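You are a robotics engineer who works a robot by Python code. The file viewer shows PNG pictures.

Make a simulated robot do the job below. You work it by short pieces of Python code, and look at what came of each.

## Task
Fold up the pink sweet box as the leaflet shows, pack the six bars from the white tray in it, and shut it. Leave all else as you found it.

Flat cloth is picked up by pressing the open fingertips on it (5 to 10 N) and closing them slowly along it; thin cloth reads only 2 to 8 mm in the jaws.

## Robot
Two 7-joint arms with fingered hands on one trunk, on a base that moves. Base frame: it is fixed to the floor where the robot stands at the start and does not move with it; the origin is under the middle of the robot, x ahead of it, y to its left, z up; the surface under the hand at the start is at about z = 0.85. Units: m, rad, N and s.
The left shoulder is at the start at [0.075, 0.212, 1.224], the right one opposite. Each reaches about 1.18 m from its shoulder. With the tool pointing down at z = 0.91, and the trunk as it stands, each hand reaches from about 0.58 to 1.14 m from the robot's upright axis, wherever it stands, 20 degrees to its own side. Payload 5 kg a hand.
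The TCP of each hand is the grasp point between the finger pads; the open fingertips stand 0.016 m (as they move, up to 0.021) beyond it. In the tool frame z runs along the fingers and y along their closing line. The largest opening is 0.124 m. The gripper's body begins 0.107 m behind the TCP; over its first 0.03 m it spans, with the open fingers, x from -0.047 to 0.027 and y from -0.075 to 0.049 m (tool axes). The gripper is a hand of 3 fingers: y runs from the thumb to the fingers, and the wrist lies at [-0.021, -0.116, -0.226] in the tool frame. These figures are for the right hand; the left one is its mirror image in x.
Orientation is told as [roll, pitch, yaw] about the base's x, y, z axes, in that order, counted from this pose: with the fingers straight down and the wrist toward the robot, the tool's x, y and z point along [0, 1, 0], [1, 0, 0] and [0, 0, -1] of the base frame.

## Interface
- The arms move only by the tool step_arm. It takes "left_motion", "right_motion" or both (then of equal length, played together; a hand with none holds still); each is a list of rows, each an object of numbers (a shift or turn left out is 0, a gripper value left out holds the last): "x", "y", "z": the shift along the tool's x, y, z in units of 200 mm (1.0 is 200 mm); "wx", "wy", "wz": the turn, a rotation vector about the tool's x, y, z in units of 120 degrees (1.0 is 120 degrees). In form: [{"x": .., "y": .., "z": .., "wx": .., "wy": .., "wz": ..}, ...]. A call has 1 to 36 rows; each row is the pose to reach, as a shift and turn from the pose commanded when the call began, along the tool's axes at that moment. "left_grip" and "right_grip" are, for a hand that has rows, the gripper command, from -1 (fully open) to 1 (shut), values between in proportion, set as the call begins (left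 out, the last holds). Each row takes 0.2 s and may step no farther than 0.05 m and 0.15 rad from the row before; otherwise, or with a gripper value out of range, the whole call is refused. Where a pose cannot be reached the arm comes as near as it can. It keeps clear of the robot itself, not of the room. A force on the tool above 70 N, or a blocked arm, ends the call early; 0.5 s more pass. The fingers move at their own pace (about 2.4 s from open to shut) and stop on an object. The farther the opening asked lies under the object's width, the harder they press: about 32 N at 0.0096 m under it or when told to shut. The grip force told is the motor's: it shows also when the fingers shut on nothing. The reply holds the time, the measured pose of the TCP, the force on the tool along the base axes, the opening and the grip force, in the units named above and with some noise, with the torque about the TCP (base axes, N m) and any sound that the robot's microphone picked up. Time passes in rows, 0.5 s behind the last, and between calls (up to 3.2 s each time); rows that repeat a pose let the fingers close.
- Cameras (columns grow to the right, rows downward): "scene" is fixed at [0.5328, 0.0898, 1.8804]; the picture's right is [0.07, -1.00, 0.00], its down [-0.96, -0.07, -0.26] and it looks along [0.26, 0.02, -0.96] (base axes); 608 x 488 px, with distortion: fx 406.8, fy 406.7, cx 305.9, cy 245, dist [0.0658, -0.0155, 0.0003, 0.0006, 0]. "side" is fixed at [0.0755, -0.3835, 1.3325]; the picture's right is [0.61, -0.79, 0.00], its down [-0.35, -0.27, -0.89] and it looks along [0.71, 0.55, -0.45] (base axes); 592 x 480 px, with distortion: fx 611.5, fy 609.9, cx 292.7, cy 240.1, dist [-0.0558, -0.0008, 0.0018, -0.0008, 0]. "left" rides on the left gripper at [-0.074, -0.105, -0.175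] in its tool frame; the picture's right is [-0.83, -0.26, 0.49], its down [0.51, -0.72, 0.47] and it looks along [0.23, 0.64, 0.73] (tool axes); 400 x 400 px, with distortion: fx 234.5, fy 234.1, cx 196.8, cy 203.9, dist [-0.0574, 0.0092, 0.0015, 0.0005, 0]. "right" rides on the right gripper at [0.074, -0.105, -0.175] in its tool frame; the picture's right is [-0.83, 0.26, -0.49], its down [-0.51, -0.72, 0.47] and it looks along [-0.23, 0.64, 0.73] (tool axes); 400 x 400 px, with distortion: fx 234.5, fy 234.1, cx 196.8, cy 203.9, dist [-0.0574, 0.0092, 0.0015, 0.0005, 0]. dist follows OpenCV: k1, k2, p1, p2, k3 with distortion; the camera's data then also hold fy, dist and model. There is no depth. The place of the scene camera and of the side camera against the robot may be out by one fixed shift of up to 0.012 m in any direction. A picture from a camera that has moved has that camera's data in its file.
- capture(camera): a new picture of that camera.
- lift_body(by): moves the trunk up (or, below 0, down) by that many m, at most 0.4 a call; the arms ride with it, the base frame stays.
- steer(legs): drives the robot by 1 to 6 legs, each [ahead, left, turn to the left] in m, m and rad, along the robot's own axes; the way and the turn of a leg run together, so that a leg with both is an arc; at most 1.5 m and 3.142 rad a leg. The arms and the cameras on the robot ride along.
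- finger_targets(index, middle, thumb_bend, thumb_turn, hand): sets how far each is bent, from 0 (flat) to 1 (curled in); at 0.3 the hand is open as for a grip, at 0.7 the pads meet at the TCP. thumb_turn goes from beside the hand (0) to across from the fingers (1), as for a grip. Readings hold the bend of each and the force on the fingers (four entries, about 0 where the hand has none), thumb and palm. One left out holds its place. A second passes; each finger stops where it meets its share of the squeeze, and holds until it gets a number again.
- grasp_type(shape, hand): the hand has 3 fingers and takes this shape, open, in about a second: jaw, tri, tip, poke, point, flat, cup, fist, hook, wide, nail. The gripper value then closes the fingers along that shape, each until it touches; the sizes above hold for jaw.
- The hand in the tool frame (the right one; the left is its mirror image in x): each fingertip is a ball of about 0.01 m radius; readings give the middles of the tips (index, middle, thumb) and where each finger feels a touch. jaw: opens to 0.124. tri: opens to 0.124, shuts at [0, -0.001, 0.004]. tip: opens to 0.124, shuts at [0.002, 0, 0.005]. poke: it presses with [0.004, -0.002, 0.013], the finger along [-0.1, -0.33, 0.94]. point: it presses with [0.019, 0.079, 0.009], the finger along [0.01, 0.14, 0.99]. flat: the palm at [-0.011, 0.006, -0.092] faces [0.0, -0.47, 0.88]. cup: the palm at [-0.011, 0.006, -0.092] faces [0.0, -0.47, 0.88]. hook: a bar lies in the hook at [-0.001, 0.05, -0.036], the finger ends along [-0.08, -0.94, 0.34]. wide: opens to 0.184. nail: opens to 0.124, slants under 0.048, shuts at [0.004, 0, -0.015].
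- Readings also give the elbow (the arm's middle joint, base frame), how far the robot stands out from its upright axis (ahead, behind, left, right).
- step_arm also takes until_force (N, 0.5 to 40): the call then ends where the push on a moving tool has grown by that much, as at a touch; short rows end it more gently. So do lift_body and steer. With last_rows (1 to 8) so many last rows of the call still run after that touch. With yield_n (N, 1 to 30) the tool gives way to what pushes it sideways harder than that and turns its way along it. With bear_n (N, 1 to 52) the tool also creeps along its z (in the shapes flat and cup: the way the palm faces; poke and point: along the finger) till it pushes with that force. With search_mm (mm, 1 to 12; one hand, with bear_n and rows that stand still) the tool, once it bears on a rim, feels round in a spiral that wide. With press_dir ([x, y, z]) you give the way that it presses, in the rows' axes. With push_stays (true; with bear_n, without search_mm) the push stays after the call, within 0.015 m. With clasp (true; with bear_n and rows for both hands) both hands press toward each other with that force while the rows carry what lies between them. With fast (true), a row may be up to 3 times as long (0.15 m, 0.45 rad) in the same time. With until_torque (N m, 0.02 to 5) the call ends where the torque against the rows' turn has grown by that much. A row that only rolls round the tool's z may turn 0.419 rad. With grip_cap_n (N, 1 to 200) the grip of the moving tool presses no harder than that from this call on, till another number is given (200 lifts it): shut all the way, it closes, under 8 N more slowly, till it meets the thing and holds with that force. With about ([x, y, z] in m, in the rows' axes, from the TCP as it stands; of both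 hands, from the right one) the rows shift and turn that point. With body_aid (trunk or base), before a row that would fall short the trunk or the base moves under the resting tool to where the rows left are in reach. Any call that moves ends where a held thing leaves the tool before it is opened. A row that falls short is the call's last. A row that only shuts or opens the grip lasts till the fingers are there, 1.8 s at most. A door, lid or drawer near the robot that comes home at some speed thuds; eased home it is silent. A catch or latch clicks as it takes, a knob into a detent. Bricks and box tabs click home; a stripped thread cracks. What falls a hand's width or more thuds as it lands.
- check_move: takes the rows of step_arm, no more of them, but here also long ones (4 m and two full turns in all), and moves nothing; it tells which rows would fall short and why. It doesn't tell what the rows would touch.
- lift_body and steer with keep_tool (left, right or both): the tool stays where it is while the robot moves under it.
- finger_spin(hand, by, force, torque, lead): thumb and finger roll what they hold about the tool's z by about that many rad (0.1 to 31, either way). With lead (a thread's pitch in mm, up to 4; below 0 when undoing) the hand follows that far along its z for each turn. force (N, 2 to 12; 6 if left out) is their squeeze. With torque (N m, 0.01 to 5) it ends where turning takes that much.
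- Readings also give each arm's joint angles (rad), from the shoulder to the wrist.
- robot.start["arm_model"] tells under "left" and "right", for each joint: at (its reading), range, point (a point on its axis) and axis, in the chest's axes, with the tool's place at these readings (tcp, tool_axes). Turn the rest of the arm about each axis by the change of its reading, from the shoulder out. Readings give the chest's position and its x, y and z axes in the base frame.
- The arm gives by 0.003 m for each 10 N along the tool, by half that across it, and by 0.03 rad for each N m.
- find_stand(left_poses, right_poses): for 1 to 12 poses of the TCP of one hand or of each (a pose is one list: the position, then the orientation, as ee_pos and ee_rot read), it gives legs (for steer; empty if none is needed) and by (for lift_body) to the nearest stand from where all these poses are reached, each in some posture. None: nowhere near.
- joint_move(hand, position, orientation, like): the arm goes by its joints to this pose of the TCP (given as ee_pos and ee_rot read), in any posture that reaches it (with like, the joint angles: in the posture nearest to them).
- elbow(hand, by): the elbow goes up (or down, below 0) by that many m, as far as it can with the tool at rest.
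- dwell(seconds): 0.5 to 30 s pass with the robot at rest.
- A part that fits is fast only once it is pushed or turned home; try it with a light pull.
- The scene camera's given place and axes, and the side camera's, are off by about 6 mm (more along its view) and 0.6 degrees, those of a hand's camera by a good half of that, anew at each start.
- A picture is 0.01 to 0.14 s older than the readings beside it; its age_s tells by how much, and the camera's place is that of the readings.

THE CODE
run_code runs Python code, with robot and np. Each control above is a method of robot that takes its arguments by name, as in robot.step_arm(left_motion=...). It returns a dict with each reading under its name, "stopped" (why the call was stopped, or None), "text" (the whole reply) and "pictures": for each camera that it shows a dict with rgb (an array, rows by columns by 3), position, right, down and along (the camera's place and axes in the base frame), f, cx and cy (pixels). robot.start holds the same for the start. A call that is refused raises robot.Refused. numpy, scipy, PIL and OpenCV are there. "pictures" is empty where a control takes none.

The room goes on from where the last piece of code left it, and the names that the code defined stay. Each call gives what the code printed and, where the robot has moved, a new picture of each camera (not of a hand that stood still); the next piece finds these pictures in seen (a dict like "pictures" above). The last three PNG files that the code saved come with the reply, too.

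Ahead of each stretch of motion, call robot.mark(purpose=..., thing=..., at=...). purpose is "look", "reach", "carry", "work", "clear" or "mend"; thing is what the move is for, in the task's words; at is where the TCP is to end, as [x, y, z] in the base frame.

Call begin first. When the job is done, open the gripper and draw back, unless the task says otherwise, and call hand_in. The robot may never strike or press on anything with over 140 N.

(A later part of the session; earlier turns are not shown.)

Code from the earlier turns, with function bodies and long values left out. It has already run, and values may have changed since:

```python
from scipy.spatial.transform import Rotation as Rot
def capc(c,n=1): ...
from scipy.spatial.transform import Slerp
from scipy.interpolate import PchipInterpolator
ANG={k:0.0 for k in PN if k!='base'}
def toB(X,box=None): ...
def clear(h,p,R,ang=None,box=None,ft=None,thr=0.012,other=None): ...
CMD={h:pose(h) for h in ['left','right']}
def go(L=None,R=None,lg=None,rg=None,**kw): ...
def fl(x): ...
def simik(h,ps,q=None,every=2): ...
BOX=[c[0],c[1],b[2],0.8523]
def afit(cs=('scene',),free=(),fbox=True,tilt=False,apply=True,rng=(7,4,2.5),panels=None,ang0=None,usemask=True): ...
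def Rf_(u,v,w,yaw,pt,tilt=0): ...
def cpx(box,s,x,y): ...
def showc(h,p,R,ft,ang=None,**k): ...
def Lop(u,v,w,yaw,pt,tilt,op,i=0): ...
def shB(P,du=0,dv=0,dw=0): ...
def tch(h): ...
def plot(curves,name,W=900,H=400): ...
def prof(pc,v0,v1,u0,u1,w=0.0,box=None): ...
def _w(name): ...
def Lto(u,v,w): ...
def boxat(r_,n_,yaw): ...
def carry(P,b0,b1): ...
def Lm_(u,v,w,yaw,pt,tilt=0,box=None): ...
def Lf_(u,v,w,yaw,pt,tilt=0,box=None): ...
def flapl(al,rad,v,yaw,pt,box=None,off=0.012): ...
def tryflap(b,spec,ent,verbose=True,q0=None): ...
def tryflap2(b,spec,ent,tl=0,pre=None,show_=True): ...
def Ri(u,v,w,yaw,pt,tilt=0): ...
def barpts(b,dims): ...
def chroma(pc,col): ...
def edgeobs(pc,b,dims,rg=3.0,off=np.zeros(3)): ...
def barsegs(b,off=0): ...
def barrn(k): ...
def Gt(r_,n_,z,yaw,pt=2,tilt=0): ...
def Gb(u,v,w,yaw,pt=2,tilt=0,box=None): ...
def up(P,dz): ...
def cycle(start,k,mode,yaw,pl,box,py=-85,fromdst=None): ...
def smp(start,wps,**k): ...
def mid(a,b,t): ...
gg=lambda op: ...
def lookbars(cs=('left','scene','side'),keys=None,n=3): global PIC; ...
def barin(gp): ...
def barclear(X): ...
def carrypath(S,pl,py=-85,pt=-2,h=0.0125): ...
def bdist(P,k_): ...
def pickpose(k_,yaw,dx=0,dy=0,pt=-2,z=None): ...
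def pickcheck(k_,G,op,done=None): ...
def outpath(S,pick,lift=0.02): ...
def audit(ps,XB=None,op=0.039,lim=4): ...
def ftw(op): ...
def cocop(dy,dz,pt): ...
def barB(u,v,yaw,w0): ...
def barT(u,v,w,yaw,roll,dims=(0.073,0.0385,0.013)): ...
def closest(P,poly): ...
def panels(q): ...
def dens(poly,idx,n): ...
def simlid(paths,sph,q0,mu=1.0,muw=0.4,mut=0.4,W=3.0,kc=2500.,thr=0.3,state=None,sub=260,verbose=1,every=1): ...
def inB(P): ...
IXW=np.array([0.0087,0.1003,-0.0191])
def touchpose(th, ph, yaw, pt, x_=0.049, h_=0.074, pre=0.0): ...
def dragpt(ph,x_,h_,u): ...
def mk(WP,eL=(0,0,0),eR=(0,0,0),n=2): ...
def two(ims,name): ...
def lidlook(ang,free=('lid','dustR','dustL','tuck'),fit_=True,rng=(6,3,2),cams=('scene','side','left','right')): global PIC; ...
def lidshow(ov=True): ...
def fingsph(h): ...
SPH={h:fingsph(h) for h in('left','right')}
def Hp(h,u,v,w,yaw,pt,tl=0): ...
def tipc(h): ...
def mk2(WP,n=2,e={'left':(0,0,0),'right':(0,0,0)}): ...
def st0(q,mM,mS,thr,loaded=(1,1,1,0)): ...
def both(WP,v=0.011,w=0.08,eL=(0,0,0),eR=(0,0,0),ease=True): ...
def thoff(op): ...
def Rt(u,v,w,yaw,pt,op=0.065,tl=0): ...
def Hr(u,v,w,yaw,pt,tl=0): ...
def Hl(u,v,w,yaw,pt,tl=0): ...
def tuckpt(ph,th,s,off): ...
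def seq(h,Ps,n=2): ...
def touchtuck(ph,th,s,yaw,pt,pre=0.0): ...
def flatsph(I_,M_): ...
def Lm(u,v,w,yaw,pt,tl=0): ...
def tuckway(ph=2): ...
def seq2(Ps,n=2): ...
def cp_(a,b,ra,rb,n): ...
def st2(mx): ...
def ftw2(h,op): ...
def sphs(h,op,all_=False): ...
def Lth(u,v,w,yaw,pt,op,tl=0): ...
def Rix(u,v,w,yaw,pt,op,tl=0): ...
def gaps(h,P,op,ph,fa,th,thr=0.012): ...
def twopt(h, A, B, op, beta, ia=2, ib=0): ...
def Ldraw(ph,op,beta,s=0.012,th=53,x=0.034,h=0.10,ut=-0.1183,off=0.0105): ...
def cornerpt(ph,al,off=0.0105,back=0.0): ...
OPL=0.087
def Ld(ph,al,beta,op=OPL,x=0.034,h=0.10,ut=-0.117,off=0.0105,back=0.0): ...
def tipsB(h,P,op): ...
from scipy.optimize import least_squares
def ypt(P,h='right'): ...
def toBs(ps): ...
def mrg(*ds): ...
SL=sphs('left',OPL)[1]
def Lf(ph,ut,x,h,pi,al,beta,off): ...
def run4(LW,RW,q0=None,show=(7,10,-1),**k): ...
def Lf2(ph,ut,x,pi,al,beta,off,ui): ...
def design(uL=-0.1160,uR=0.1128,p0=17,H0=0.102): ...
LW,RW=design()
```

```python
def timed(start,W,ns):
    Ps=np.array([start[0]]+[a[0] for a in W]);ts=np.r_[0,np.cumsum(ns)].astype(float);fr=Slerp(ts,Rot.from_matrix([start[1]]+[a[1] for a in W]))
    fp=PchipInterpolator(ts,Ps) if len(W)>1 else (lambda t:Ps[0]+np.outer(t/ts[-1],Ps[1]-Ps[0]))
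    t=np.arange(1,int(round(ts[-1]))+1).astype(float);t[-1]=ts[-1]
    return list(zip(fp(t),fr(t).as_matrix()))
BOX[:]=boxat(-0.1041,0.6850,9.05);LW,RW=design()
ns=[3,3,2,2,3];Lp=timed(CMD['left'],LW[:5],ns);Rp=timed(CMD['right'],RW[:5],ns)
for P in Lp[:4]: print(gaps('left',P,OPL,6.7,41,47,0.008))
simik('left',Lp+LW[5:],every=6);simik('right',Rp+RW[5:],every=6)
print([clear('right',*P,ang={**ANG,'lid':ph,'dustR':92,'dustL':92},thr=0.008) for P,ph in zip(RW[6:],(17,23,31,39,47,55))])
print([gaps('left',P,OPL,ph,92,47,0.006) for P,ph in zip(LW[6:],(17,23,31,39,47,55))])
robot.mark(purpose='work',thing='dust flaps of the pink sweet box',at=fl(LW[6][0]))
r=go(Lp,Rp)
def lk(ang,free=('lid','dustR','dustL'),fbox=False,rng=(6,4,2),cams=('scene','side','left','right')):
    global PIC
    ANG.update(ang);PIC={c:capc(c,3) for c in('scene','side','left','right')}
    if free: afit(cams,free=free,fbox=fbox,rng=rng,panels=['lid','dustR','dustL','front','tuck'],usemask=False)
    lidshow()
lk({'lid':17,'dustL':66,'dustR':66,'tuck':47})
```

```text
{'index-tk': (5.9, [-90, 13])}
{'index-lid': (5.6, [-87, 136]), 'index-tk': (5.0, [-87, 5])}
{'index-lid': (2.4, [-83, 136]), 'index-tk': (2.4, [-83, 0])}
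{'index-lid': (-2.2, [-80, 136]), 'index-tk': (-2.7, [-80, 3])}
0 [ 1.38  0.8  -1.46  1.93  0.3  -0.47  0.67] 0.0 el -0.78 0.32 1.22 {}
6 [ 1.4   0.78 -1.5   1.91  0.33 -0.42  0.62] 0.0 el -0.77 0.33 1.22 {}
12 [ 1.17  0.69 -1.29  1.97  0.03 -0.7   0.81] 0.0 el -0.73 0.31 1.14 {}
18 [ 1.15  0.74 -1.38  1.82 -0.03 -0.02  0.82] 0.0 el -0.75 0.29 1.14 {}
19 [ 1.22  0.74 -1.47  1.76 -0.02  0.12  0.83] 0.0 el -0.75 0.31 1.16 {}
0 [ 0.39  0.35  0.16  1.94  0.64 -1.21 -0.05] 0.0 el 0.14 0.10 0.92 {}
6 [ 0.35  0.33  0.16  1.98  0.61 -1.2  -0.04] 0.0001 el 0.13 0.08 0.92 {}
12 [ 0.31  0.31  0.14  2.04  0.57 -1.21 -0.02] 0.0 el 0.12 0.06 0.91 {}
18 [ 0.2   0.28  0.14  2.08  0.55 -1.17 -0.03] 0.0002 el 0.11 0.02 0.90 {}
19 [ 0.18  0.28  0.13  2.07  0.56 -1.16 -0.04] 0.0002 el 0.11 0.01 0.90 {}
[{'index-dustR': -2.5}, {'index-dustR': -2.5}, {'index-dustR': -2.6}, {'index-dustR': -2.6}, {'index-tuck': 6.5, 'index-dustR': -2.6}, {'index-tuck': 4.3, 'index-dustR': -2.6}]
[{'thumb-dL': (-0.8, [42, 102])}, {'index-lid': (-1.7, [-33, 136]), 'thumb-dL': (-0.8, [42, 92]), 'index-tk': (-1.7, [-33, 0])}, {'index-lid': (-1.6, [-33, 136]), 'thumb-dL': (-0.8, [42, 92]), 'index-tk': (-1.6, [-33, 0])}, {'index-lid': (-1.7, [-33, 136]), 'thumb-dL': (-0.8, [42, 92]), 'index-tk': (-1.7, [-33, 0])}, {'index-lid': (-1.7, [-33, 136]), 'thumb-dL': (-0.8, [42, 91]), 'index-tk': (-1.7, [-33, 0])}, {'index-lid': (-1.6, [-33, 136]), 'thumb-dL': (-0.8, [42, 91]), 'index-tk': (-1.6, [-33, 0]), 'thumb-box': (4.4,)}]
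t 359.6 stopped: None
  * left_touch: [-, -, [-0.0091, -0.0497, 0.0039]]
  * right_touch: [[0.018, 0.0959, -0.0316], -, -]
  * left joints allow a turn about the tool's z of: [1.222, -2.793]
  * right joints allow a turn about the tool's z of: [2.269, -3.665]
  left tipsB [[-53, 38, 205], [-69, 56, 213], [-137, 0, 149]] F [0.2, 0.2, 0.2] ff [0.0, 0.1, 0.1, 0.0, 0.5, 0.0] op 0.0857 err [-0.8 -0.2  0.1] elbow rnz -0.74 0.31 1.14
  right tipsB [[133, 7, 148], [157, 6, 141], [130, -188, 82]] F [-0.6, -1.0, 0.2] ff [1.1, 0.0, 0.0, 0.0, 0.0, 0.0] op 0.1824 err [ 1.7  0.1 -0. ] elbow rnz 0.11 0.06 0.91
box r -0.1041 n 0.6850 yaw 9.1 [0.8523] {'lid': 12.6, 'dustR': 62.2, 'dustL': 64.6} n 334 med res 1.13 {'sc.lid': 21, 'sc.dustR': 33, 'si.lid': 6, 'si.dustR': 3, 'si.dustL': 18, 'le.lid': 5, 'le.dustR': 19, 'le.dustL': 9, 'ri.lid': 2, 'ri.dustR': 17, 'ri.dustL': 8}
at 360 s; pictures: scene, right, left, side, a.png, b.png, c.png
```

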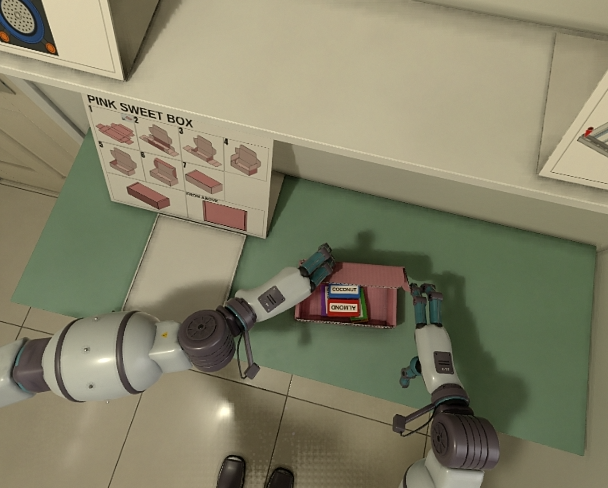

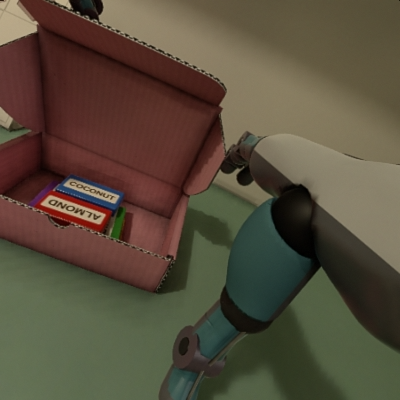

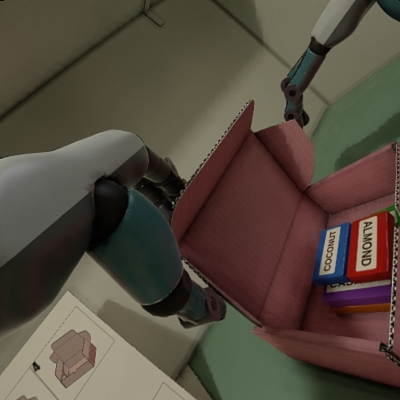

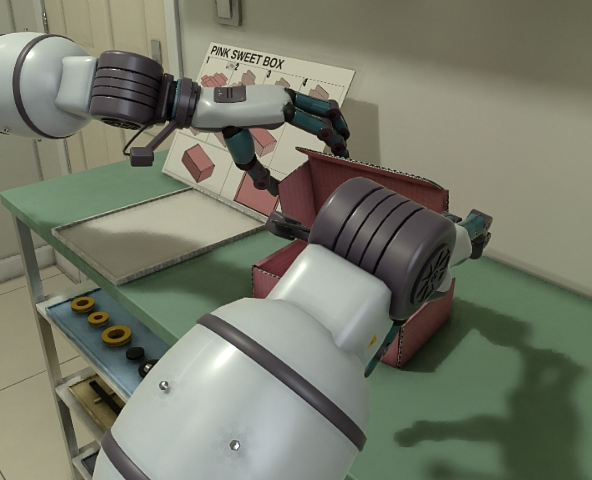

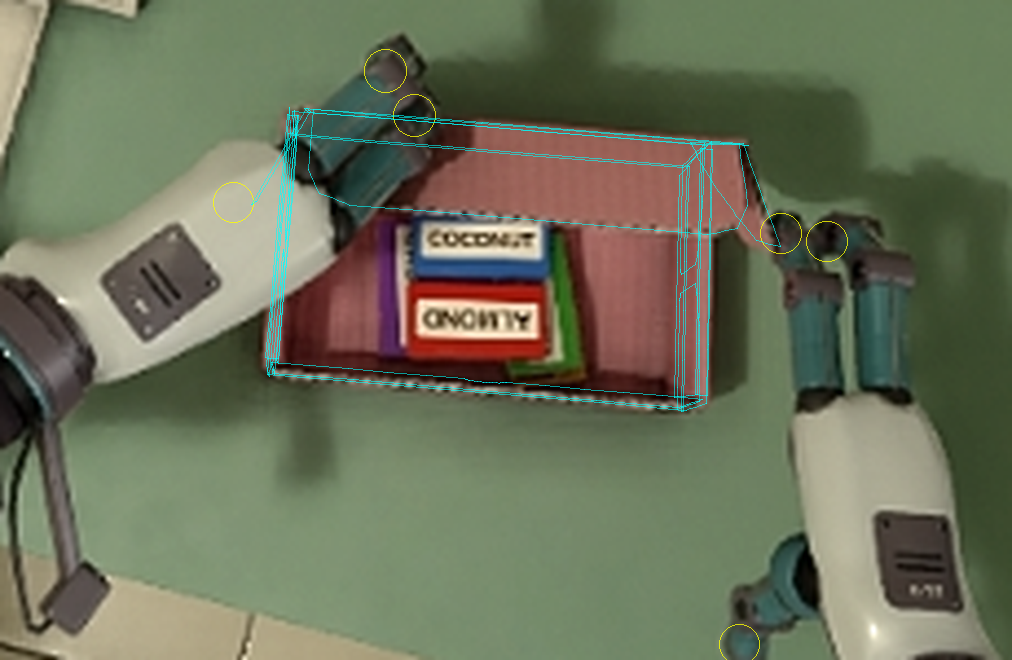

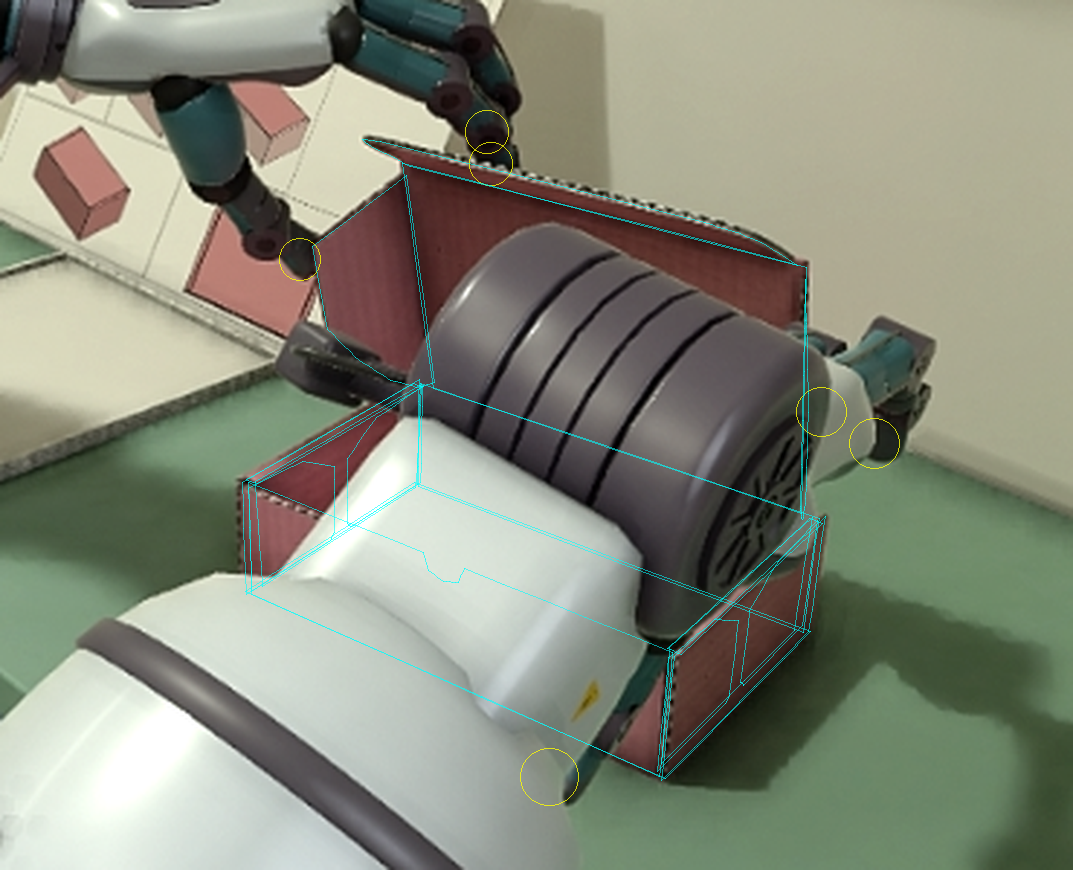

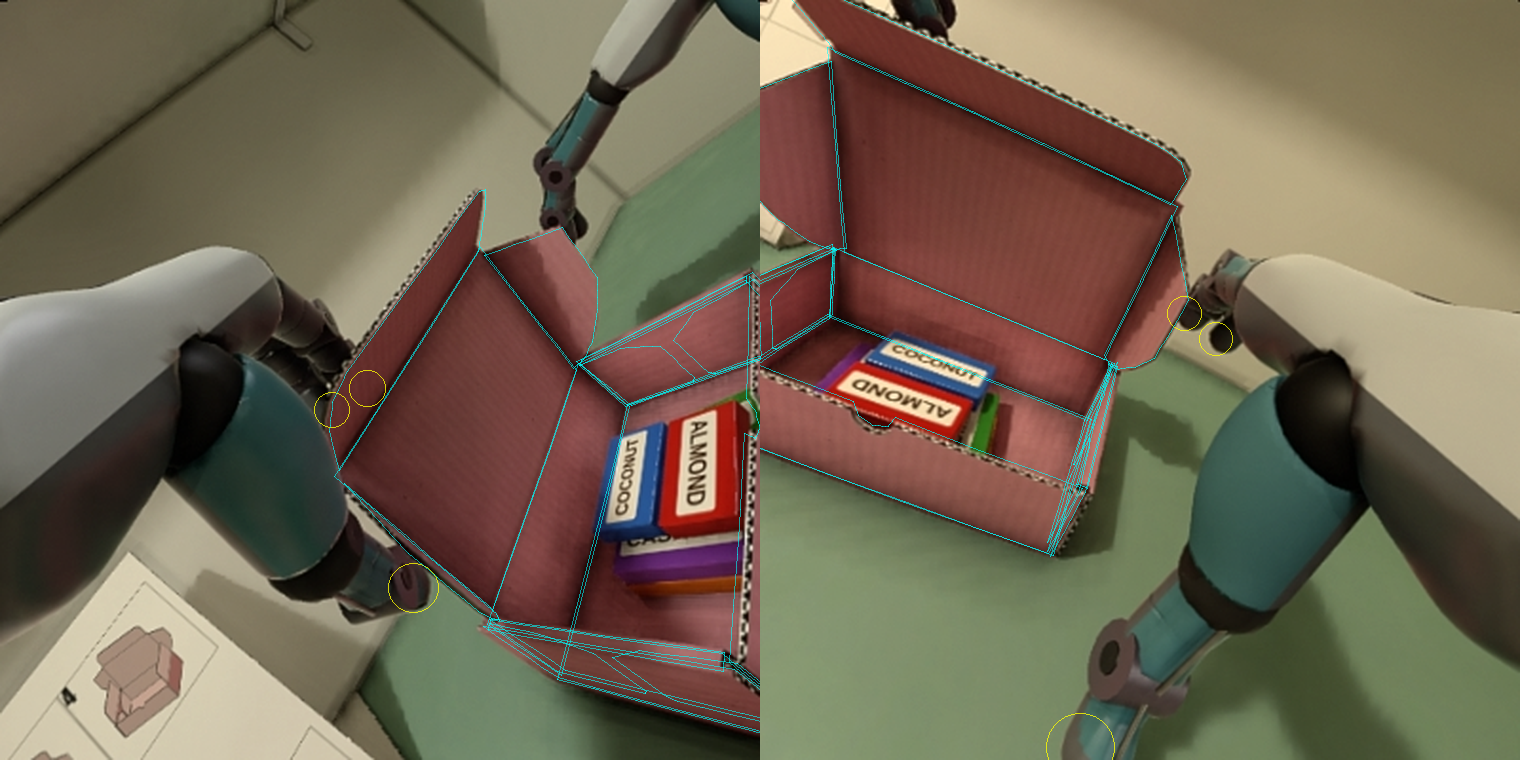

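```python
print(tch('left'),tch('right'))
def design2(uL=-0.1160,uR=0.1126,H0=0.101):
    K=[(13.5,0.010,0.0465,H0),(14.5,0.0,0.0445,H0)]
    I=[(13.5,56,0.0100),(14.5,52,0.0095)]
    L=[Lf(k[0],uL-k[1]*1.03,k[2]-0.001,k[3],i[0],i[1],25,i[2]) for k,i in zip(K,I)]
    R=[Hr(*dragpt(k[0],k[2],k[3]-0.004,uR+k[1]),0,18,10) for k in K]
    ui=tipsB('left',L[-1],OPL)[0,0]+0.001
    for ph,al,x in[(22,58,0.044),(30,64,0.0435),(38,69,0.043),(46,74,0.043),(55,78,0.043)]:
        P,h=Lf2(ph,uL,x-0.001,ph,al,25,0.009,ui);L.append(P);R.append(Hr(*dragpt(ph,x+0.001,H0-0.003,uR),0,np.interp(ph,[21,58],[18,15]),10))
    return L,R
LW,RW=design2()
for P,Q in zip(LW,RW): print(np.round(tipsB('left',P,OPL)*1000).astype(int).tolist(),ypt(P,'left'),np.round(toB(Q[0]+Q[1]@IXW)*1000))
q1=np.r_[0,0,0,np.radians([12.6,66,64,47])]
for k in[dict(mu=0.35,mut=0.38,q0=q1),dict(mu=0.6,mut=0.35,muw=0.6,q0=q1),dict(mu=0.9,mut=0.4,muw=0.5,KK=(0.0057,0.0019,0.0019,0.0057),q0=q1)]:
    print(k['mu']);run4(LW,RW,show=(0,2,4,8,-1),**k)
```

```text
[None, None, [-127.0, -4.2, 148.4]] [[125.7, -3.1, 158.6], None, None]
[[-41, 44, 203], [-57, 61, 211], [-126, 2, 151]] [ 47.1  33.8 -19.2] [123.   2. 146.]
[[-29, 42, 202], [-44, 59, 210], [-116, 2, 150]] [ 49.   33.4 -19.3] [113.   2. 146.]
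[[-28, 24, 197], [-42, 42, 204], [-116, -8, 141]] [ 52.7  35.4 -18.7] [113.  -9. 137.]
[[-28, 6, 189], [-41, 25, 196], [-116, -18, 129]] [ 57.   38.  -17.9] [113. -18. 126.]
[[-28, -11, 178], [-39, 10, 186], [-116, -25, 116]] [ 62.   39.7 -17.4] [113. -25. 113.]
[[-28, -26, 166], [-37, -4, 173], [-116, -32, 102]] [ 67.1  40.6 -17.1] [113. -31.  99.]
[[-28, -40, 150], [-35, -17, 157], [-116, -36, 86]] [ 73.2  40.7 -17.1] [113. -36.  83.]
0.35
    1 box -0.5 -1.4 -0.7 lid 14 dL 70 dR 68 tk 47 {'l': ([1.0, -0.2, -0.1], ('tk', 10, [-53.0, 3.0])), 'r': ([-1.1, -0.1, 0.1], ('dR', 0, [49.0, 96.0]))}
    3 box -0.5 -1.4 -0.7 lid 14 dL 80 dR 80 tk 47 {'l': ([1.9, -0.3, -0.5], ('tk', 10, [-41.0, 0.0])), 'r': ([-1.8, 0.1, 0.4], ('dR', 0, [46.0, 97.0]))}
    5 box -0.4 -1.2 -0.7 lid 15 dL 92 dR 93 tk 47 {'l': ([3.0, -0.4, -1.3], ('tk', 10, [-29.0, 0.0])), 'r': ([-2.5, 1.0, 0.3], ('dR', 0, [41.0, 97.0]))}
    9 box -0.2 -1.7 -0.6 lid 31 dL 92 dR 92 tk 47 {'l': ([2.5, -0.4, -1.0], ('tk', 10, [-28.0, 0.0])), 'r': ([-2.4, 0.8, 0.5], ('dR', 0, [41.0, 97.0]))}
    15 box -0.2 -1.7 -0.6 lid 56 dL 93 dR 92 tk 47 {'l': ([2.6, 0.2, -0.7], ('tk', 10, [-27.0, 0.0])), 'r': ([-2.4, 0.1, -0.6], ('dR', 0, [41.0, 96.0]))}
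0.6
    1 box -0.5 -0.6 -0.5 lid 13 dL 70 dR 68 tk 47 {'l': ([1.1, 0.4, -3.2], ('tk', 10, [-53.0, 4.0])), 'r': ([-1.2, 0.1, 0.2], ('dR', 0, [51.0, 96.0]))}
    3 box -0.3 -0.7 -0.5 lid 14 dL 80 dR 80 tk 47 {'l': ([2.9, -0.4, -1.6], ('tk', 10, [-41.0, 0.0])), 'r': ([-1.9, 0.5, 0.6], ('dR', 0, [47.0, 97.0]))}
    5 box 3.0 0.4 -0.1 lid 15 dL 88 dR 97 tk 47 {'l': ([3.5, -0.8, -2.2], ('tk', 10, [-32.0, 0.0])), 'r': ([-2.3, 1.0, 1.3], ('dR', 0, [43.0, 98.0]))}
    9 box 4.2 -0.6 0.2 lid 31 dL 86 dR 99 tk 47 {'l': ([2.2, -1.0, -1.3], ('tk', 10, [-32.0, 0.0])), 'r': ([-2.2, 0.9, 1.4], ('dR', 0, [42.0, 98.0]))}
    15 box 2.0 -0.8 2.8 lid 55 dL 87 dR 98 tk 47 {'l': ([2.4, -1.5, -2.4], ('tk', 10, [-32.0, 0.0])), 'r': ([-2.9, 1.4, 1.8], ('dR', 4, [31.0, 118.0]))}
0.9
    1 box -0.4 -0.4 -0.4 lid 13 dL 70 dR 69 tk 48 {'l': ([1.2, 0.6, -5.0], ('tk', 10, [-53.0, 4.0])), 'r': ([-1.2, 0.1, 0.1], ('dR', 0, [51.0, 96.0]))}
    3 box 9.0 3.0 -1.6 lid 14 dL 71 dR 92 tk 49 {'l': ([8.1, 1.4, -16.0], ('tk', 10, [-51.0, 3.0])), 'r': ([-2.2, 1.3, 1.7], ('dR', 0, [46.0, 97.0]))}
    5 box 20.2 7.0 -3.8 lid 17 dL 71 dR 120 tk 49 {'l': ([6.6, 1.3, -12.2], ('tk', 10, [-51.0, 3.0])), 'r': ([-2.3, 0.4, 2.3], ('dR', 0, [42.0, 99.0]))}
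    9 box 23.4 6.7 -4.0 lid 32 dL 68 dR 122 tk 49 {'l': ([3.1, -1.6, -1.4], ('tk', 10, [-51.0, 4.0])), 'r': ([-2.5, 1.7, -0.6], ('dR', 4, [35.0, 117.0]))}
    15 box 22.3 11.3 -0.1 lid 54 dL 65 dR 118 tk 36 {'l': ([6.2, -5.9, -13.2], ('tk', 10, [-50.0, 11.0])), 'r': ([-6.6, 6.9, 4.1], ('tk', 13, [95.0, 53.0]))}
at 360 s; pictures: none, as the robot has not moved
```

```python
def design2(uL=-0.1160,uR=0.1126,H0=0.101):
    K=[(13,0.010,0.0470,H0),(13.5,0.0,0.0450,H0)]
    I=[(12.6,62,0.0135),(12.6,45,0.0118)]
    L=[Lf(k[0],uL-k[1]*1.03,k[2]-0.001,k[3],i[0],i[1],25,i[2]) for k,i in zip(K,I)]
    R=[Hr(*dragpt(k[0],k[2],k[3]-0.004,uR+k[1]),0,18,10) for k in K]
    ui=tipsB('left',L[-1],OPL)[0,0]+0.001
    for ph,al,x in[(21,52,0.044),(30,61,0.0435),(38,68,0.043),(46,74,0.043),(55,78,0.043)]:
        P,h=Lf2(ph,uL,x-0.001,ph,al,25,0.009,ui);L.append(P);R.append(Hr(*dragpt(ph,x+0.001,H0-0.003,uR),0,np.interp(ph,[21,58],[18,15]),10))
    return L,R
LW,RW=design2()
for P,Q in zip(LW,RW): print(np.round(tipsB('left',P,OPL)*1000).astype(int).tolist(),ypt(P,'left'),np.round(toB(Q[0]+Q[1]@IXW)*1000))
q1=np.r_[0,0,0,np.radians([13.2,67,65,47])]
for k in[dict(mu=0.3,mut=0.35,q0=q1),dict(mu=0.6,mut=0.35,muw=0.6,q0=q1),dict(mu=0.9,mut=0.4,muw=0.5,KK=(0.0057,0.0019,0.0019,0.0057),q0=q1)]:
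    print(k['mu']);run4(LW,RW,show=(0,2,4,8,-1),**k)
```

```text
[[-44, 46, 207], [-61, 63, 215], [-126, 2, 151]] [ 44.   36.1 -18.5] [123.   2. 147.]
[[-32, 48, 204], [-49, 65, 212], [-116, 3, 151]] [ 44.8  34.  -19.1] [113.   3. 147.]
[[-31, 27, 197], [-46, 45, 204], [-116, -4, 136]] [ 51.5  38.9 -17.7] [113.  -7. 138.]
[[-31, 6, 188], [-44, 26, 196], [-116, -14, 123]] [ 57.2  41.7 -16.8] [113. -18. 126.]
[[-31, -11, 178], [-42, 11, 185], [-116, -21, 111]] [ 63.3  43.2 -16.2] [113. -25. 113.]
[[-31, -26, 166], [-40, -3, 173], [-116, -27, 98]] [ 69.4  43.7 -16.1] [113. -31.  99.]
[[-31, -40, 150], [-37, -17, 157], [-116, -31, 82]] [ 76.4  43.3 -16.2] [113. -36.  83.]
0.3
    1 box -0.8 -1.6 -0.3 lid 14 dL 69 dR 67 tk 47 {'l': ([1.0, -0.2, 0.1], ('dL', 32, [53.0, 100.0])), 'r': ([-1.0, -0.2, 0.1], ('dR', 0, [49.0, 96.0]))}
    3 box -0.8 -1.5 -0.4 lid 13 dL 80 dR 80 tk 47 {'l': ([1.7, 0.1, 0.3], ('dL', 32, [48.0, 101.0])), 'r': ([-1.7, -0.3, -0.1], ('dR', 0, [47.0, 96.0]))}
    5 box -0.8 -1.3 -0.3 lid 12 dL 93 dR 92 tk 47 {'l': ([2.2, 0.4, -0.6], ('dL', 32, [45.0, 100.0])), 'r': ([-2.3, 0.4, -0.6], ('dR', 0, [45.0, 95.0]))}
    9 box -0.8 -1.4 -0.3 lid 31 dL 93 dR 92 tk 47 {'l': ([2.5, -0.3, -1.0], ('tk', 10, [-31.0, 0.0])), 'r': ([-2.4, 0.6, 0.4], ('dR', 0, [41.0, 97.0]))}
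    15 box -0.8 -1.4 -0.4 lid 56 dL 93 dR 92 tk 47 {'l': ([2.6, 0.1, -0.8], ('tk', 10, [-30.0, 0.0])), 'r': ([-2.3, 0.1, -0.4], ('dR', 0, [41.0, 97.0]))}
0.6
    1 box -0.7 -0.8 -0.3 lid 14 dL 70 dR 68 tk 47 {'l': ([1.2, -0.1, -0.9], ('tk', 10, [-52.0, 3.0])), 'r': ([-1.1, -0.0, 0.1], ('dR', 0, [51.0, 96.0]))}
    3 box -0.7 -0.7 -0.5 lid 12 dL 81 dR 80 tk 47 {'l': ([1.7, 0.4, 0.6], ('dL', 32, [50.0, 100.0])), 'r': ([-1.6, -0.4, -0.8], ('dR', 0, [49.0, 96.0]))}
    5 box 0.5 0.6 -0.5 lid 12 dL 91 dR 93 tk 47 {'l': ([3.7, -0.3, -3.0], ('tk', 10, [-33.0, 0.0])), 'r': ([-2.2, 1.5, 0.2], ('dR', 0, [46.0, 96.0]))}
    9 box 0.7 0.6 -0.4 lid 31 dL 91 dR 94 tk 47 {'l': ([2.4, -0.8, -1.1], ('tk', 10, [-32.0, 0.0])), 'r': ([-2.3, 0.9, 1.2], ('dR', 0, [42.0, 99.0]))}
    15 box 0.7 0.9 -0.4 lid 56 dL 91 dR 94 tk 47 {'l': ([2.4, -0.1, -1.2], ('tk', 10, [-32.0, 0.0])), 'r': ([-2.3, 0.5, 0.4], ('dR', 0, [42.0, 99.0]))}
0.9
    1 box -0.5 -0.6 -0.2 lid 14 dL 70 dR 68 tk 47 {'l': ([1.3, -0.2, -1.7], ('tk', 10, [-52.0, 4.0])), 'r': ([-1.2, 0.2, 0.1], ('dR', 0, [51.0, 96.0]))}
    3 box -0.4 -0.4 -0.6 lid 12 dL 81 dR 81 tk 47 {'l': ([1.7, 0.5, 1.0], ('dL', 32, [52.0, 100.0])), 'r': ([-1.5, -0.5, -1.5], ('dR', 0, [50.0, 96.0]))}
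    5 box 5.0 1.8 -1.0 lid 12 dL 86 dR 99 tk 47 {'l': ([6.1, -0.1, -8.2], ('tk', 10, [-38.0, 0.0])), 'r': ([-2.1, 1.4, 0.1], ('dR', 0, [46.0, 96.0]))}
    9 box 7.3 2.9 -0.8 lid 31 dL 83 dR 102 tk 47 {'l': ([2.9, -1.5, -2.9], ('tk', 10, [-39.0, 0.0])), 'r': ([-2.1, 1.0, 2.3], ('dR', 0, [42.0, 100.0]))}
    15 box 3.9 1.3 4.1 lid 55 dL 87 dR 101 tk 42 {'l': ([3.3, -2.1, -5.9], ('tk', 10, [-38.0, 0.0])), 'r': ([-4.4, 2.1, 2.4], ('tk', 11, [101.0, 39.0]))}
at 360 s; pictures: none, as the robot has not moved
```

```python
LW[1]=Lf(13.5,-0.1160,0.044,0.101,12.6,43,25,0.0128)
Lp=timed(CMD['left'],LW[:2],[2,3]);Rp=timed(CMD['right'],RW[:2],[2,3])
r=go(Lp,Rp);print(tch('left'),tch('right'))
lk({'lid':12.5,'dustL':91,'dustR':91,'tuck':47},rng=(4,3,2))
```

```text
t 361.2 stopped: None
  * left_touch: [-, -, [-0.0064, -0.0465, 0.0056]]
  * right_touch: [[0.0165, 0.0992, -0.0178], -, -]
  * left joints allow a turn about the tool's z of: [1.222, -2.618]
  * right joints allow a turn about the tool's z of: [2.269, -3.665]
  left tipsB [[-35, 48, 204], [-51, 66, 212], [-117, 4, 151]] F [0.9, 2.5, -0.5] ff [0.0, 0.0, 0.0, 0.0, 1.5, 0.1] op 0.0865 err [0.2 0.6 0.2] elbow rnz -0.71 0.34 1.14
  right tipsB [[115, 5, 147], [138, 5, 142], [111, -189, 83]] F [0.5, -0.8, 0.5] ff [1.6, 0.0, 0.0, 0.0, 0.0, 0.0] op 0.1832 err [ 1.1 -1.1  0.2] elbow rnz 0.10 0.06 0.90
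[None, None, [-106.1, 4.4, 151.8]] [[106.0, 3.5, 147.2], None, None]
box r -0.1041 n 0.6850 yaw 9.1 [0.8523] {'lid': 10.2, 'dustR': 86.9, 'dustL': 90.3} n 357 med res 1.00 {'sc.lid': 31, 'sc.dustR': 16, 'sc.dustL': 2, 'si.lid': 13, 'si.dustR': 8, 'si.dustL': 12, 'le.lid': 9, 'le.dustR': 17, 'le.dustL': 9, 'ri.lid': 3, 'ri.dustR': 15, 'ri.dustL': 13}
at 361 s; pictures: scene, right, left, side, a.png, b.png, c.png
```

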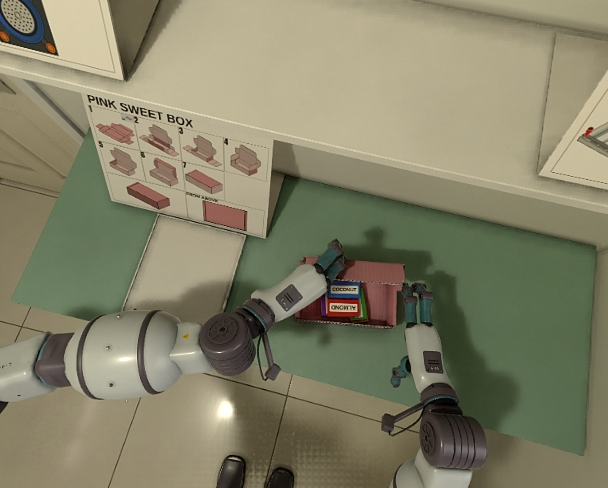

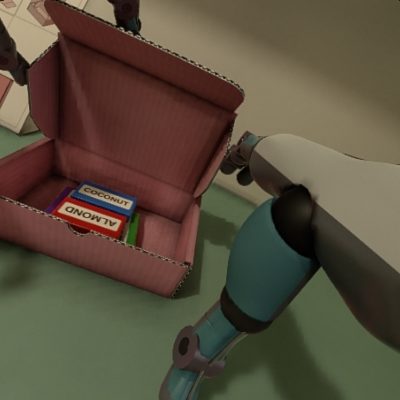

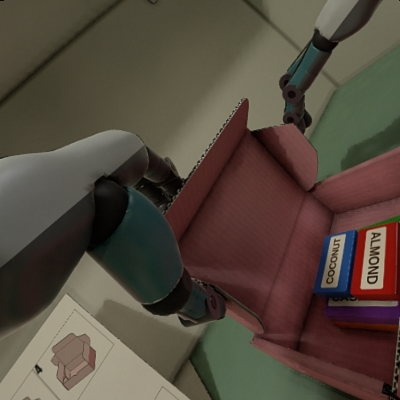

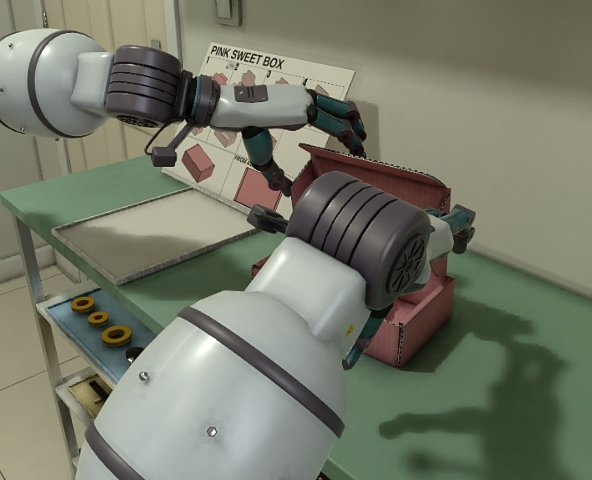

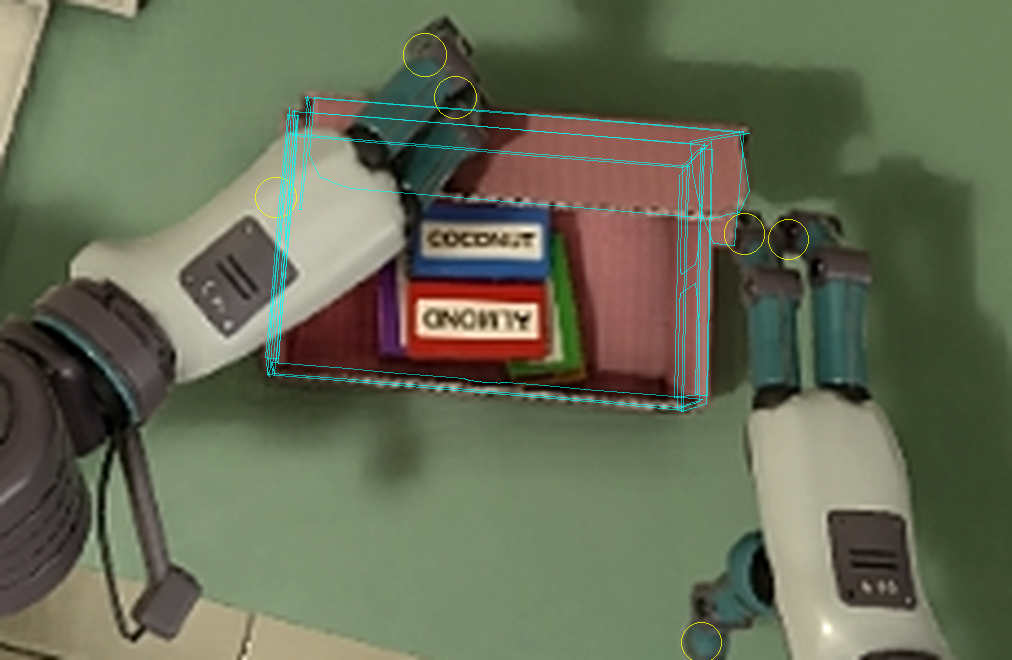

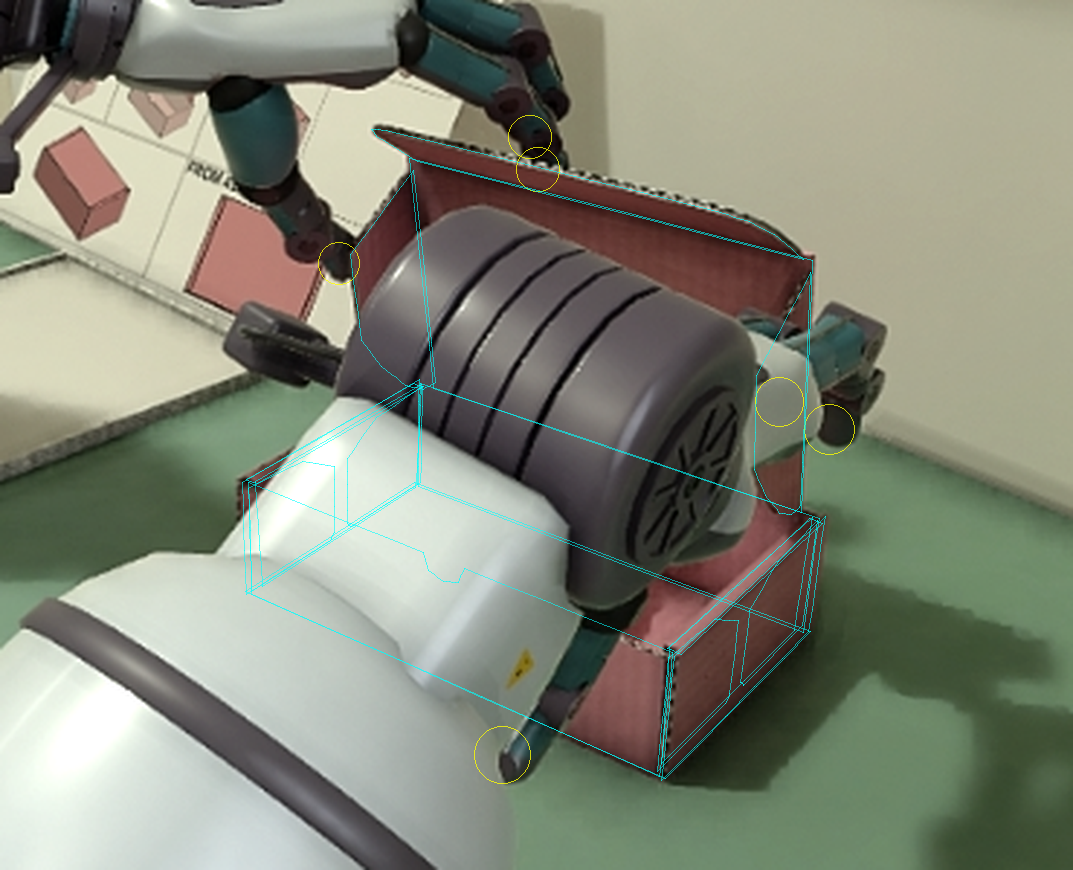

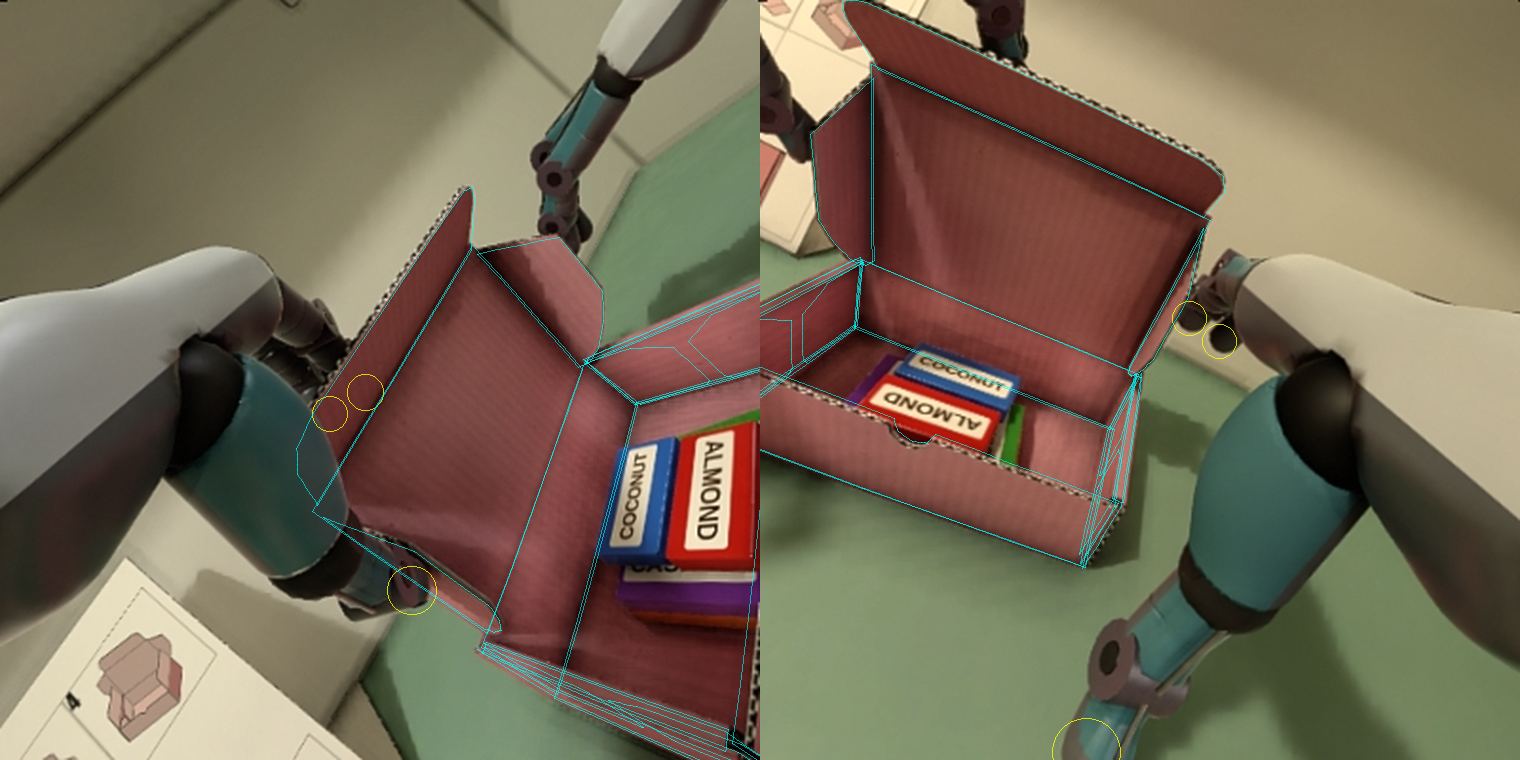

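```python
def design3(uL=-0.1147,uR=0.1092):
    L=[Lf(10.2,-0.1155,0.0490,0.098,10.2,33,25,0.0095),Lf(15,uL,0.0435,0.099,15,42,25,0.0075)]
    R=[Hr(*dragpt(10.2,0.0495,0.0945,0.1112),0,18,10.5),Hr(*dragpt(15,0.0445,0.096,uR),0,18,11.5)]
    ui=tipsB('left',L[-1],OPL)[0,0]
    for ph,x in[(23,0.043),(31,0.0425),(39,0.042),(47,0.042),(55,0.042)]:
        P,h=Lf2(ph,uL,x,ph,ph+26,25,0.0075,ui);L.append(P);R.append(Hr(*dragpt(ph,x+0.0015,0.097,uR),0,np.interp(ph,[21,58],[18,15]),np.interp(ph,[15,47],[11.5,16])))
    return L,R
LW,RW=design3()
print('now',np.round(tipsB('left',CMD['left'],OPL)*1000).astype(int).tolist(),np.round(tipc('right')*1000))
for P,Q in zip(LW,RW): print(np.round(tipsB('left',P,OPL)*1000).astype(int).tolist(),ypt(P,'left'),np.round(toB(Q[0]+Q[1]@IXW)*1000))
print([clear('right',*P,ang={**ANG,'lid':ph,'dustR':92,'dustL':92},thr=0.012) for P,ph in zip(RW[2:],(23,31,39,47,55))])
print([gaps('left',P,OPL,ph,92,47,0.008) for P,ph in zip(LW[2:],(23,31,39,47,55))])
SLs=SL.copy();SLs[10,3]=0.0065;SRs=SPH['right'].copy();SRs[:,3]-=0.0035;SL0=SL;SL=SLs;SR0=SPH['right'];SPH['right']=SRs
q1=np.r_[0,0,0,np.radians([10.8,92,88,47])]
for k in[dict(mu=0.3,mut=0.35,q0=q1),dict(mu=0.6,mut=0.35,muw=0.6,q0=q1),dict(mu=0.9,mut=0.4,muw=0.5,KK=(0.0057,0.0019,0.0019,0.0057),q0=q1)]:
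    print(k['mu']);run4(LW,RW,show=(2,4,8,-1),**k)
SL=SL0;SPH['right']=SR0
```

```text
now [[-33, 49, 204], [-50, 66, 212], [-116, 3, 151]] [113.   3. 147.]
[[-33, 54, 202], [-50, 69, 210], [-116, 4, 151]] [ 42.5  32.8 -19.5] [111.   4. 147.]
[[-27, 40, 199], [-42, 58, 207], [-115, 2, 147]] [ 49.9  33.3 -19.3] [109.   2. 144.]
[[-27, 22, 194], [-41, 40, 201], [-115, -8, 137]] [ 53.5  36.4 -18.4] [109.  -9. 135.]
[[-27, 4, 186], [-39, 24, 193], [-115, -17, 125]] [ 58.2  38.8 -17.7] [109. -18. 123.]
[[-27, -13, 175], [-37, 9, 183], [-115, -24, 112]] [ 63.6  40.4 -17.2] [109. -25. 111.]
[[-27, -27, 163], [-35, -5, 170], [-115, -30, 99]] [ 69.2  41.  -17. ] [109. -31.  97.]
[[-27, -40, 148], [-33, -18, 156], [-115, -34, 84]] [ 75.1  40.9 -17. ] [109. -35.  83.]
[{'index-dustR': -4.7}, {'index-dustR': -4.7}, {'index-tuck': 11.3, 'index-dustR': -4.7}, {'index-tuck': 8.7, 'index-dustR': -4.7}, {'index-tuck': 6.1, 'index-dustR': -4.7, 'index-sideR': 10.5, 'middle-sideR': 8.8, 'index-spineR': 9.3, 'middle-spineR': 8.8, 'index-innerR': 9.3}]
[{'index-lid': (-3.7, [-27, 136]), 'thumb-dL': (-2.1, [43, 98]), 'index-tk': (-3.7, [-27, 0])}, {'index-lid': (-3.6, [-27, 136]), 'thumb-dL': (-2.1, [42, 98]), 'index-tk': (-3.6, [-27, 0])}, {'index-lid': (-3.6, [-27, 136]), 'thumb-dL': (-2.1, [42, 97]), 'index-tk': (-3.6, [-27, 0])}, {'index-lid': (-3.7, [-27, 136]), 'thumb-dL': (-2.1, [42, 97]), 'index-tk': (-3.7, [-27, 0])}, {'index-lid': (-3.6, [-27, 136]), 'thumb-dL': (-2.1, [42, 97]), 'index-tk': (-3.6, [-27, 0])}]
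0.3
    3 box -0.1 0.1 0.0 lid 10 dL 92 dR 90 tk 47 {'l': ([2.1, 0.1, -0.6], ('dL', 32, [48.0, 98.0])), 'r': ([-2.1, 0.5, -0.2], ('dR', 0, [49.0, 95.0]))}
    5 box 0.0 0.0 0.0 lid 15 dL 93 dR 93 tk 47 {'l': ([2.9, -0.5, -0.7], ('tk', 10, [-27.0, 0.0])), 'r': ([-2.3, 0.6, 0.4], ('dR', 0, [44.0, 96.0]))}
    9 box -0.0 0.0 -0.0 lid 31 dL 94 dR 93 tk 47 {'l': ([2.4, -0.3, -1.1], ('tk', 10, [-27.0, 0.0])), 'r': ([-2.3, 0.3, 0.6], ('dR', 0, [44.0, 97.0]))}
    15 box -0.0 -0.0 -0.0 lid 55 dL 94 dR 93 tk 47 {'l': ([2.5, -0.2, -1.3], ('tk', 10, [-27.0, 0.0])), 'r': ([-2.3, 0.2, 0.3], ('dR', 0, [43.0, 97.0]))}
0.6
    3 box -0.1 0.2 0.0 lid 10 dL 92 dR 90 tk 47 {'l': ([2.1, 0.3, -1.2], ('dL', 32, [48.0, 98.0])), 'r': ([-2.1, 0.6, 0.0], ('dR', 0, [49.0, 95.0]))}
    5 box 2.9 0.3 0.5 lid 15 dL 90 dR 96 tk 47 {'l': ([3.0, -0.9, -0.9], ('tk', 10, [-30.0, 0.0])), 'r': ([-2.2, 1.1, 1.2], ('dR', 0, [46.0, 96.0]))}
    9 box 2.7 0.2 0.4 lid 31 dL 90 dR 96 tk 47 {'l': ([2.1, -0.6, -1.5], ('tk', 10, [-30.0, 0.0])), 'r': ([-2.2, 0.7, 1.4], ('dR', 0, [45.0, 97.0]))}
    15 box 2.7 0.2 0.5 lid 55 dL 90 dR 97 tk 47 {'l': ([2.1, -0.4, -2.0], ('tk', 10, [-30.0, 0.0])), 'r': ([-2.3, 0.6, 1.3], ('dR', 0, [44.0, 98.0]))}
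0.9
    3 box -0.0 0.2 0.0 lid 10 dL 92 dR 90 tk 47 {'l': ([2.1, 0.3, -1.4], ('dL', 32, [48.0, 98.0])), 'r': ([-2.1, 0.6, 0.0], ('dR', 0, [49.0, 95.0]))}
    5 box 5.1 -0.3 1.5 lid 14 dL 87 dR 99 tk 47 {'l': ([2.8, -1.3, -1.2], ('tk', 10, [-31.0, 0.0])), 'r': ([-2.0, 1.3, 1.8], ('dR', 0, [48.0, 96.0]))}
    9 box 4.5 -1.4 1.9 lid 30 dL 87 dR 99 tk 47 {'l': ([1.7, -1.4, -1.4], ('tk', 10, [-31.0, 0.0])), 'r': ([-2.0, 1.0, 1.9], ('dR', 0, [47.0, 97.0]))}
    15 box 3.2 -2.6 2.5 lid 54 dL 87 dR 99 tk 47 {'l': ([1.1, -1.7, -2.8], ('tk', 10, [-32.0, 0.0])), 'r': ([-1.9, 1.0, 1.9], ('dR', 0, [46.0, 98.0]))}
at 361 s; pictures: none, as the robot has not moved
```

```python
def design3(uL=-0.1147,uR=0.1092):
    L=[Lf(10.2,-0.1152,0.0485,0.1005,10.2,33,25,0.0095)]
    R=[Hr(*dragpt(10.2,0.0490,0.0950,0.1108),0,18,10.5)]
    ui=tipsB('left',L[-1],OPL)[0,0]+0.0005
    for ph,x in[(15,0.0445),(23,0.044),(31,0.0435),(39,0.043),(47,0.0425),(55,0.042)]:
        P,h=Lf2(ph,uL,x,ph,ph+26,25,0.0075,ui);L.append(P);R.append(Hr(*dragpt(ph,x+0.001,0.097,uR),0,np.interp(ph,[21,58],[18,15]),np.interp(ph,[15,47],[11.5,16])))
    return L,R
LW,RW=design3()
for P,Q in zip(LW,RW): print(np.round(tipsB('left',P,OPL)*1000).astype(int).tolist(),np.round(toB(Q[0]+Q[1]@IXW)*1000))
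ns=[2,3,3,3,3,3,4];Lp=timed(CMD['left'],LW,ns);Rp=timed(CMD['right'],RW,ns)
robot.mark(purpose='work',thing='lid of the pink sweet box, dust flaps going inside',at=fl(Lp[-1][0]))
r=go(Lp,Rp,until_force=10);print(tch('left'),tch('right'))
lk({'lid':54,'dustL':91,'dustR':91,'tuck':47},free=('lid',),rng=(6,4,2))
```

```text
[[-31, 54, 202], [-48, 70, 210], [-115, 4, 153]] [111.   5. 148.]
[[-31, 40, 199], [-47, 58, 207], [-115, 3, 141]] [109.   1. 145.]
[[-31, 22, 194], [-45, 40, 201], [-115, -7, 130]] [109. -10. 135.]
[[-31, 4, 186], [-43, 24, 193], [-115, -15, 119]] [109. -18. 123.]
[[-31, -13, 175], [-41, 9, 182], [-115, -21, 107]] [109. -26. 111.]
[[-31, -27, 163], [-38, -5, 170], [-115, -25, 94]] [109. -31.  97.]
[[-31, -40, 148], [-36, -17, 155], [-115, -28, 80]] [109. -34.  83.]
t 366.0 stopped: None
  * left_touch: [[-0.0135, 0.0506, 0.0084], -, [-0.001, -0.0471, 0.0088]]
  * right_touch: [[0.0165, 0.1013, -0.0169], -, -]
  * left joints allow a turn about the tool's z of: [4.363, -3.316]
  * right joints allow a turn about the tool's z of: [2.269, -3.665]
  left tipsB [[-31, -39, 150], [-38, -16, 155], [-114, -27, 81]] F [0.4, 1.1, 1.7] ff [1.4, 0.1, 0.1, 0.1, 1.7, 0.1] op 0.0846 err [ 1.2 -0.2  1.9] elbow rnz -0.75 0.31 1.17
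  right tipsB [[111, -34, 84], [133, -34, 76], [103, -230, 29]] F [-0.2, -1.3, -0.3] ff [1.4, 0.0, 0.0, 0.0, 0.0, 0.0] op 0.1828 err [ 0.  -0.7  0.3] elbow rnz 0.10 0.01 0.90
[[-30.1, -42.5, 144.7], None, [-105.1, -26.2, 83.0]] [[102.2, -33.0, 84.5], None, None]
box r -0.1041 n 0.6850 yaw 9.1 [0.8523] {'lid': 52.6} n 410 med res 1.08 {'sc.lid': 40, 'si.lid': 41, 'le.lid': 32, 'ri.lid': 31}
at 366 s; pictures: scene, right, left, side, a.png, b.png, c.png
```

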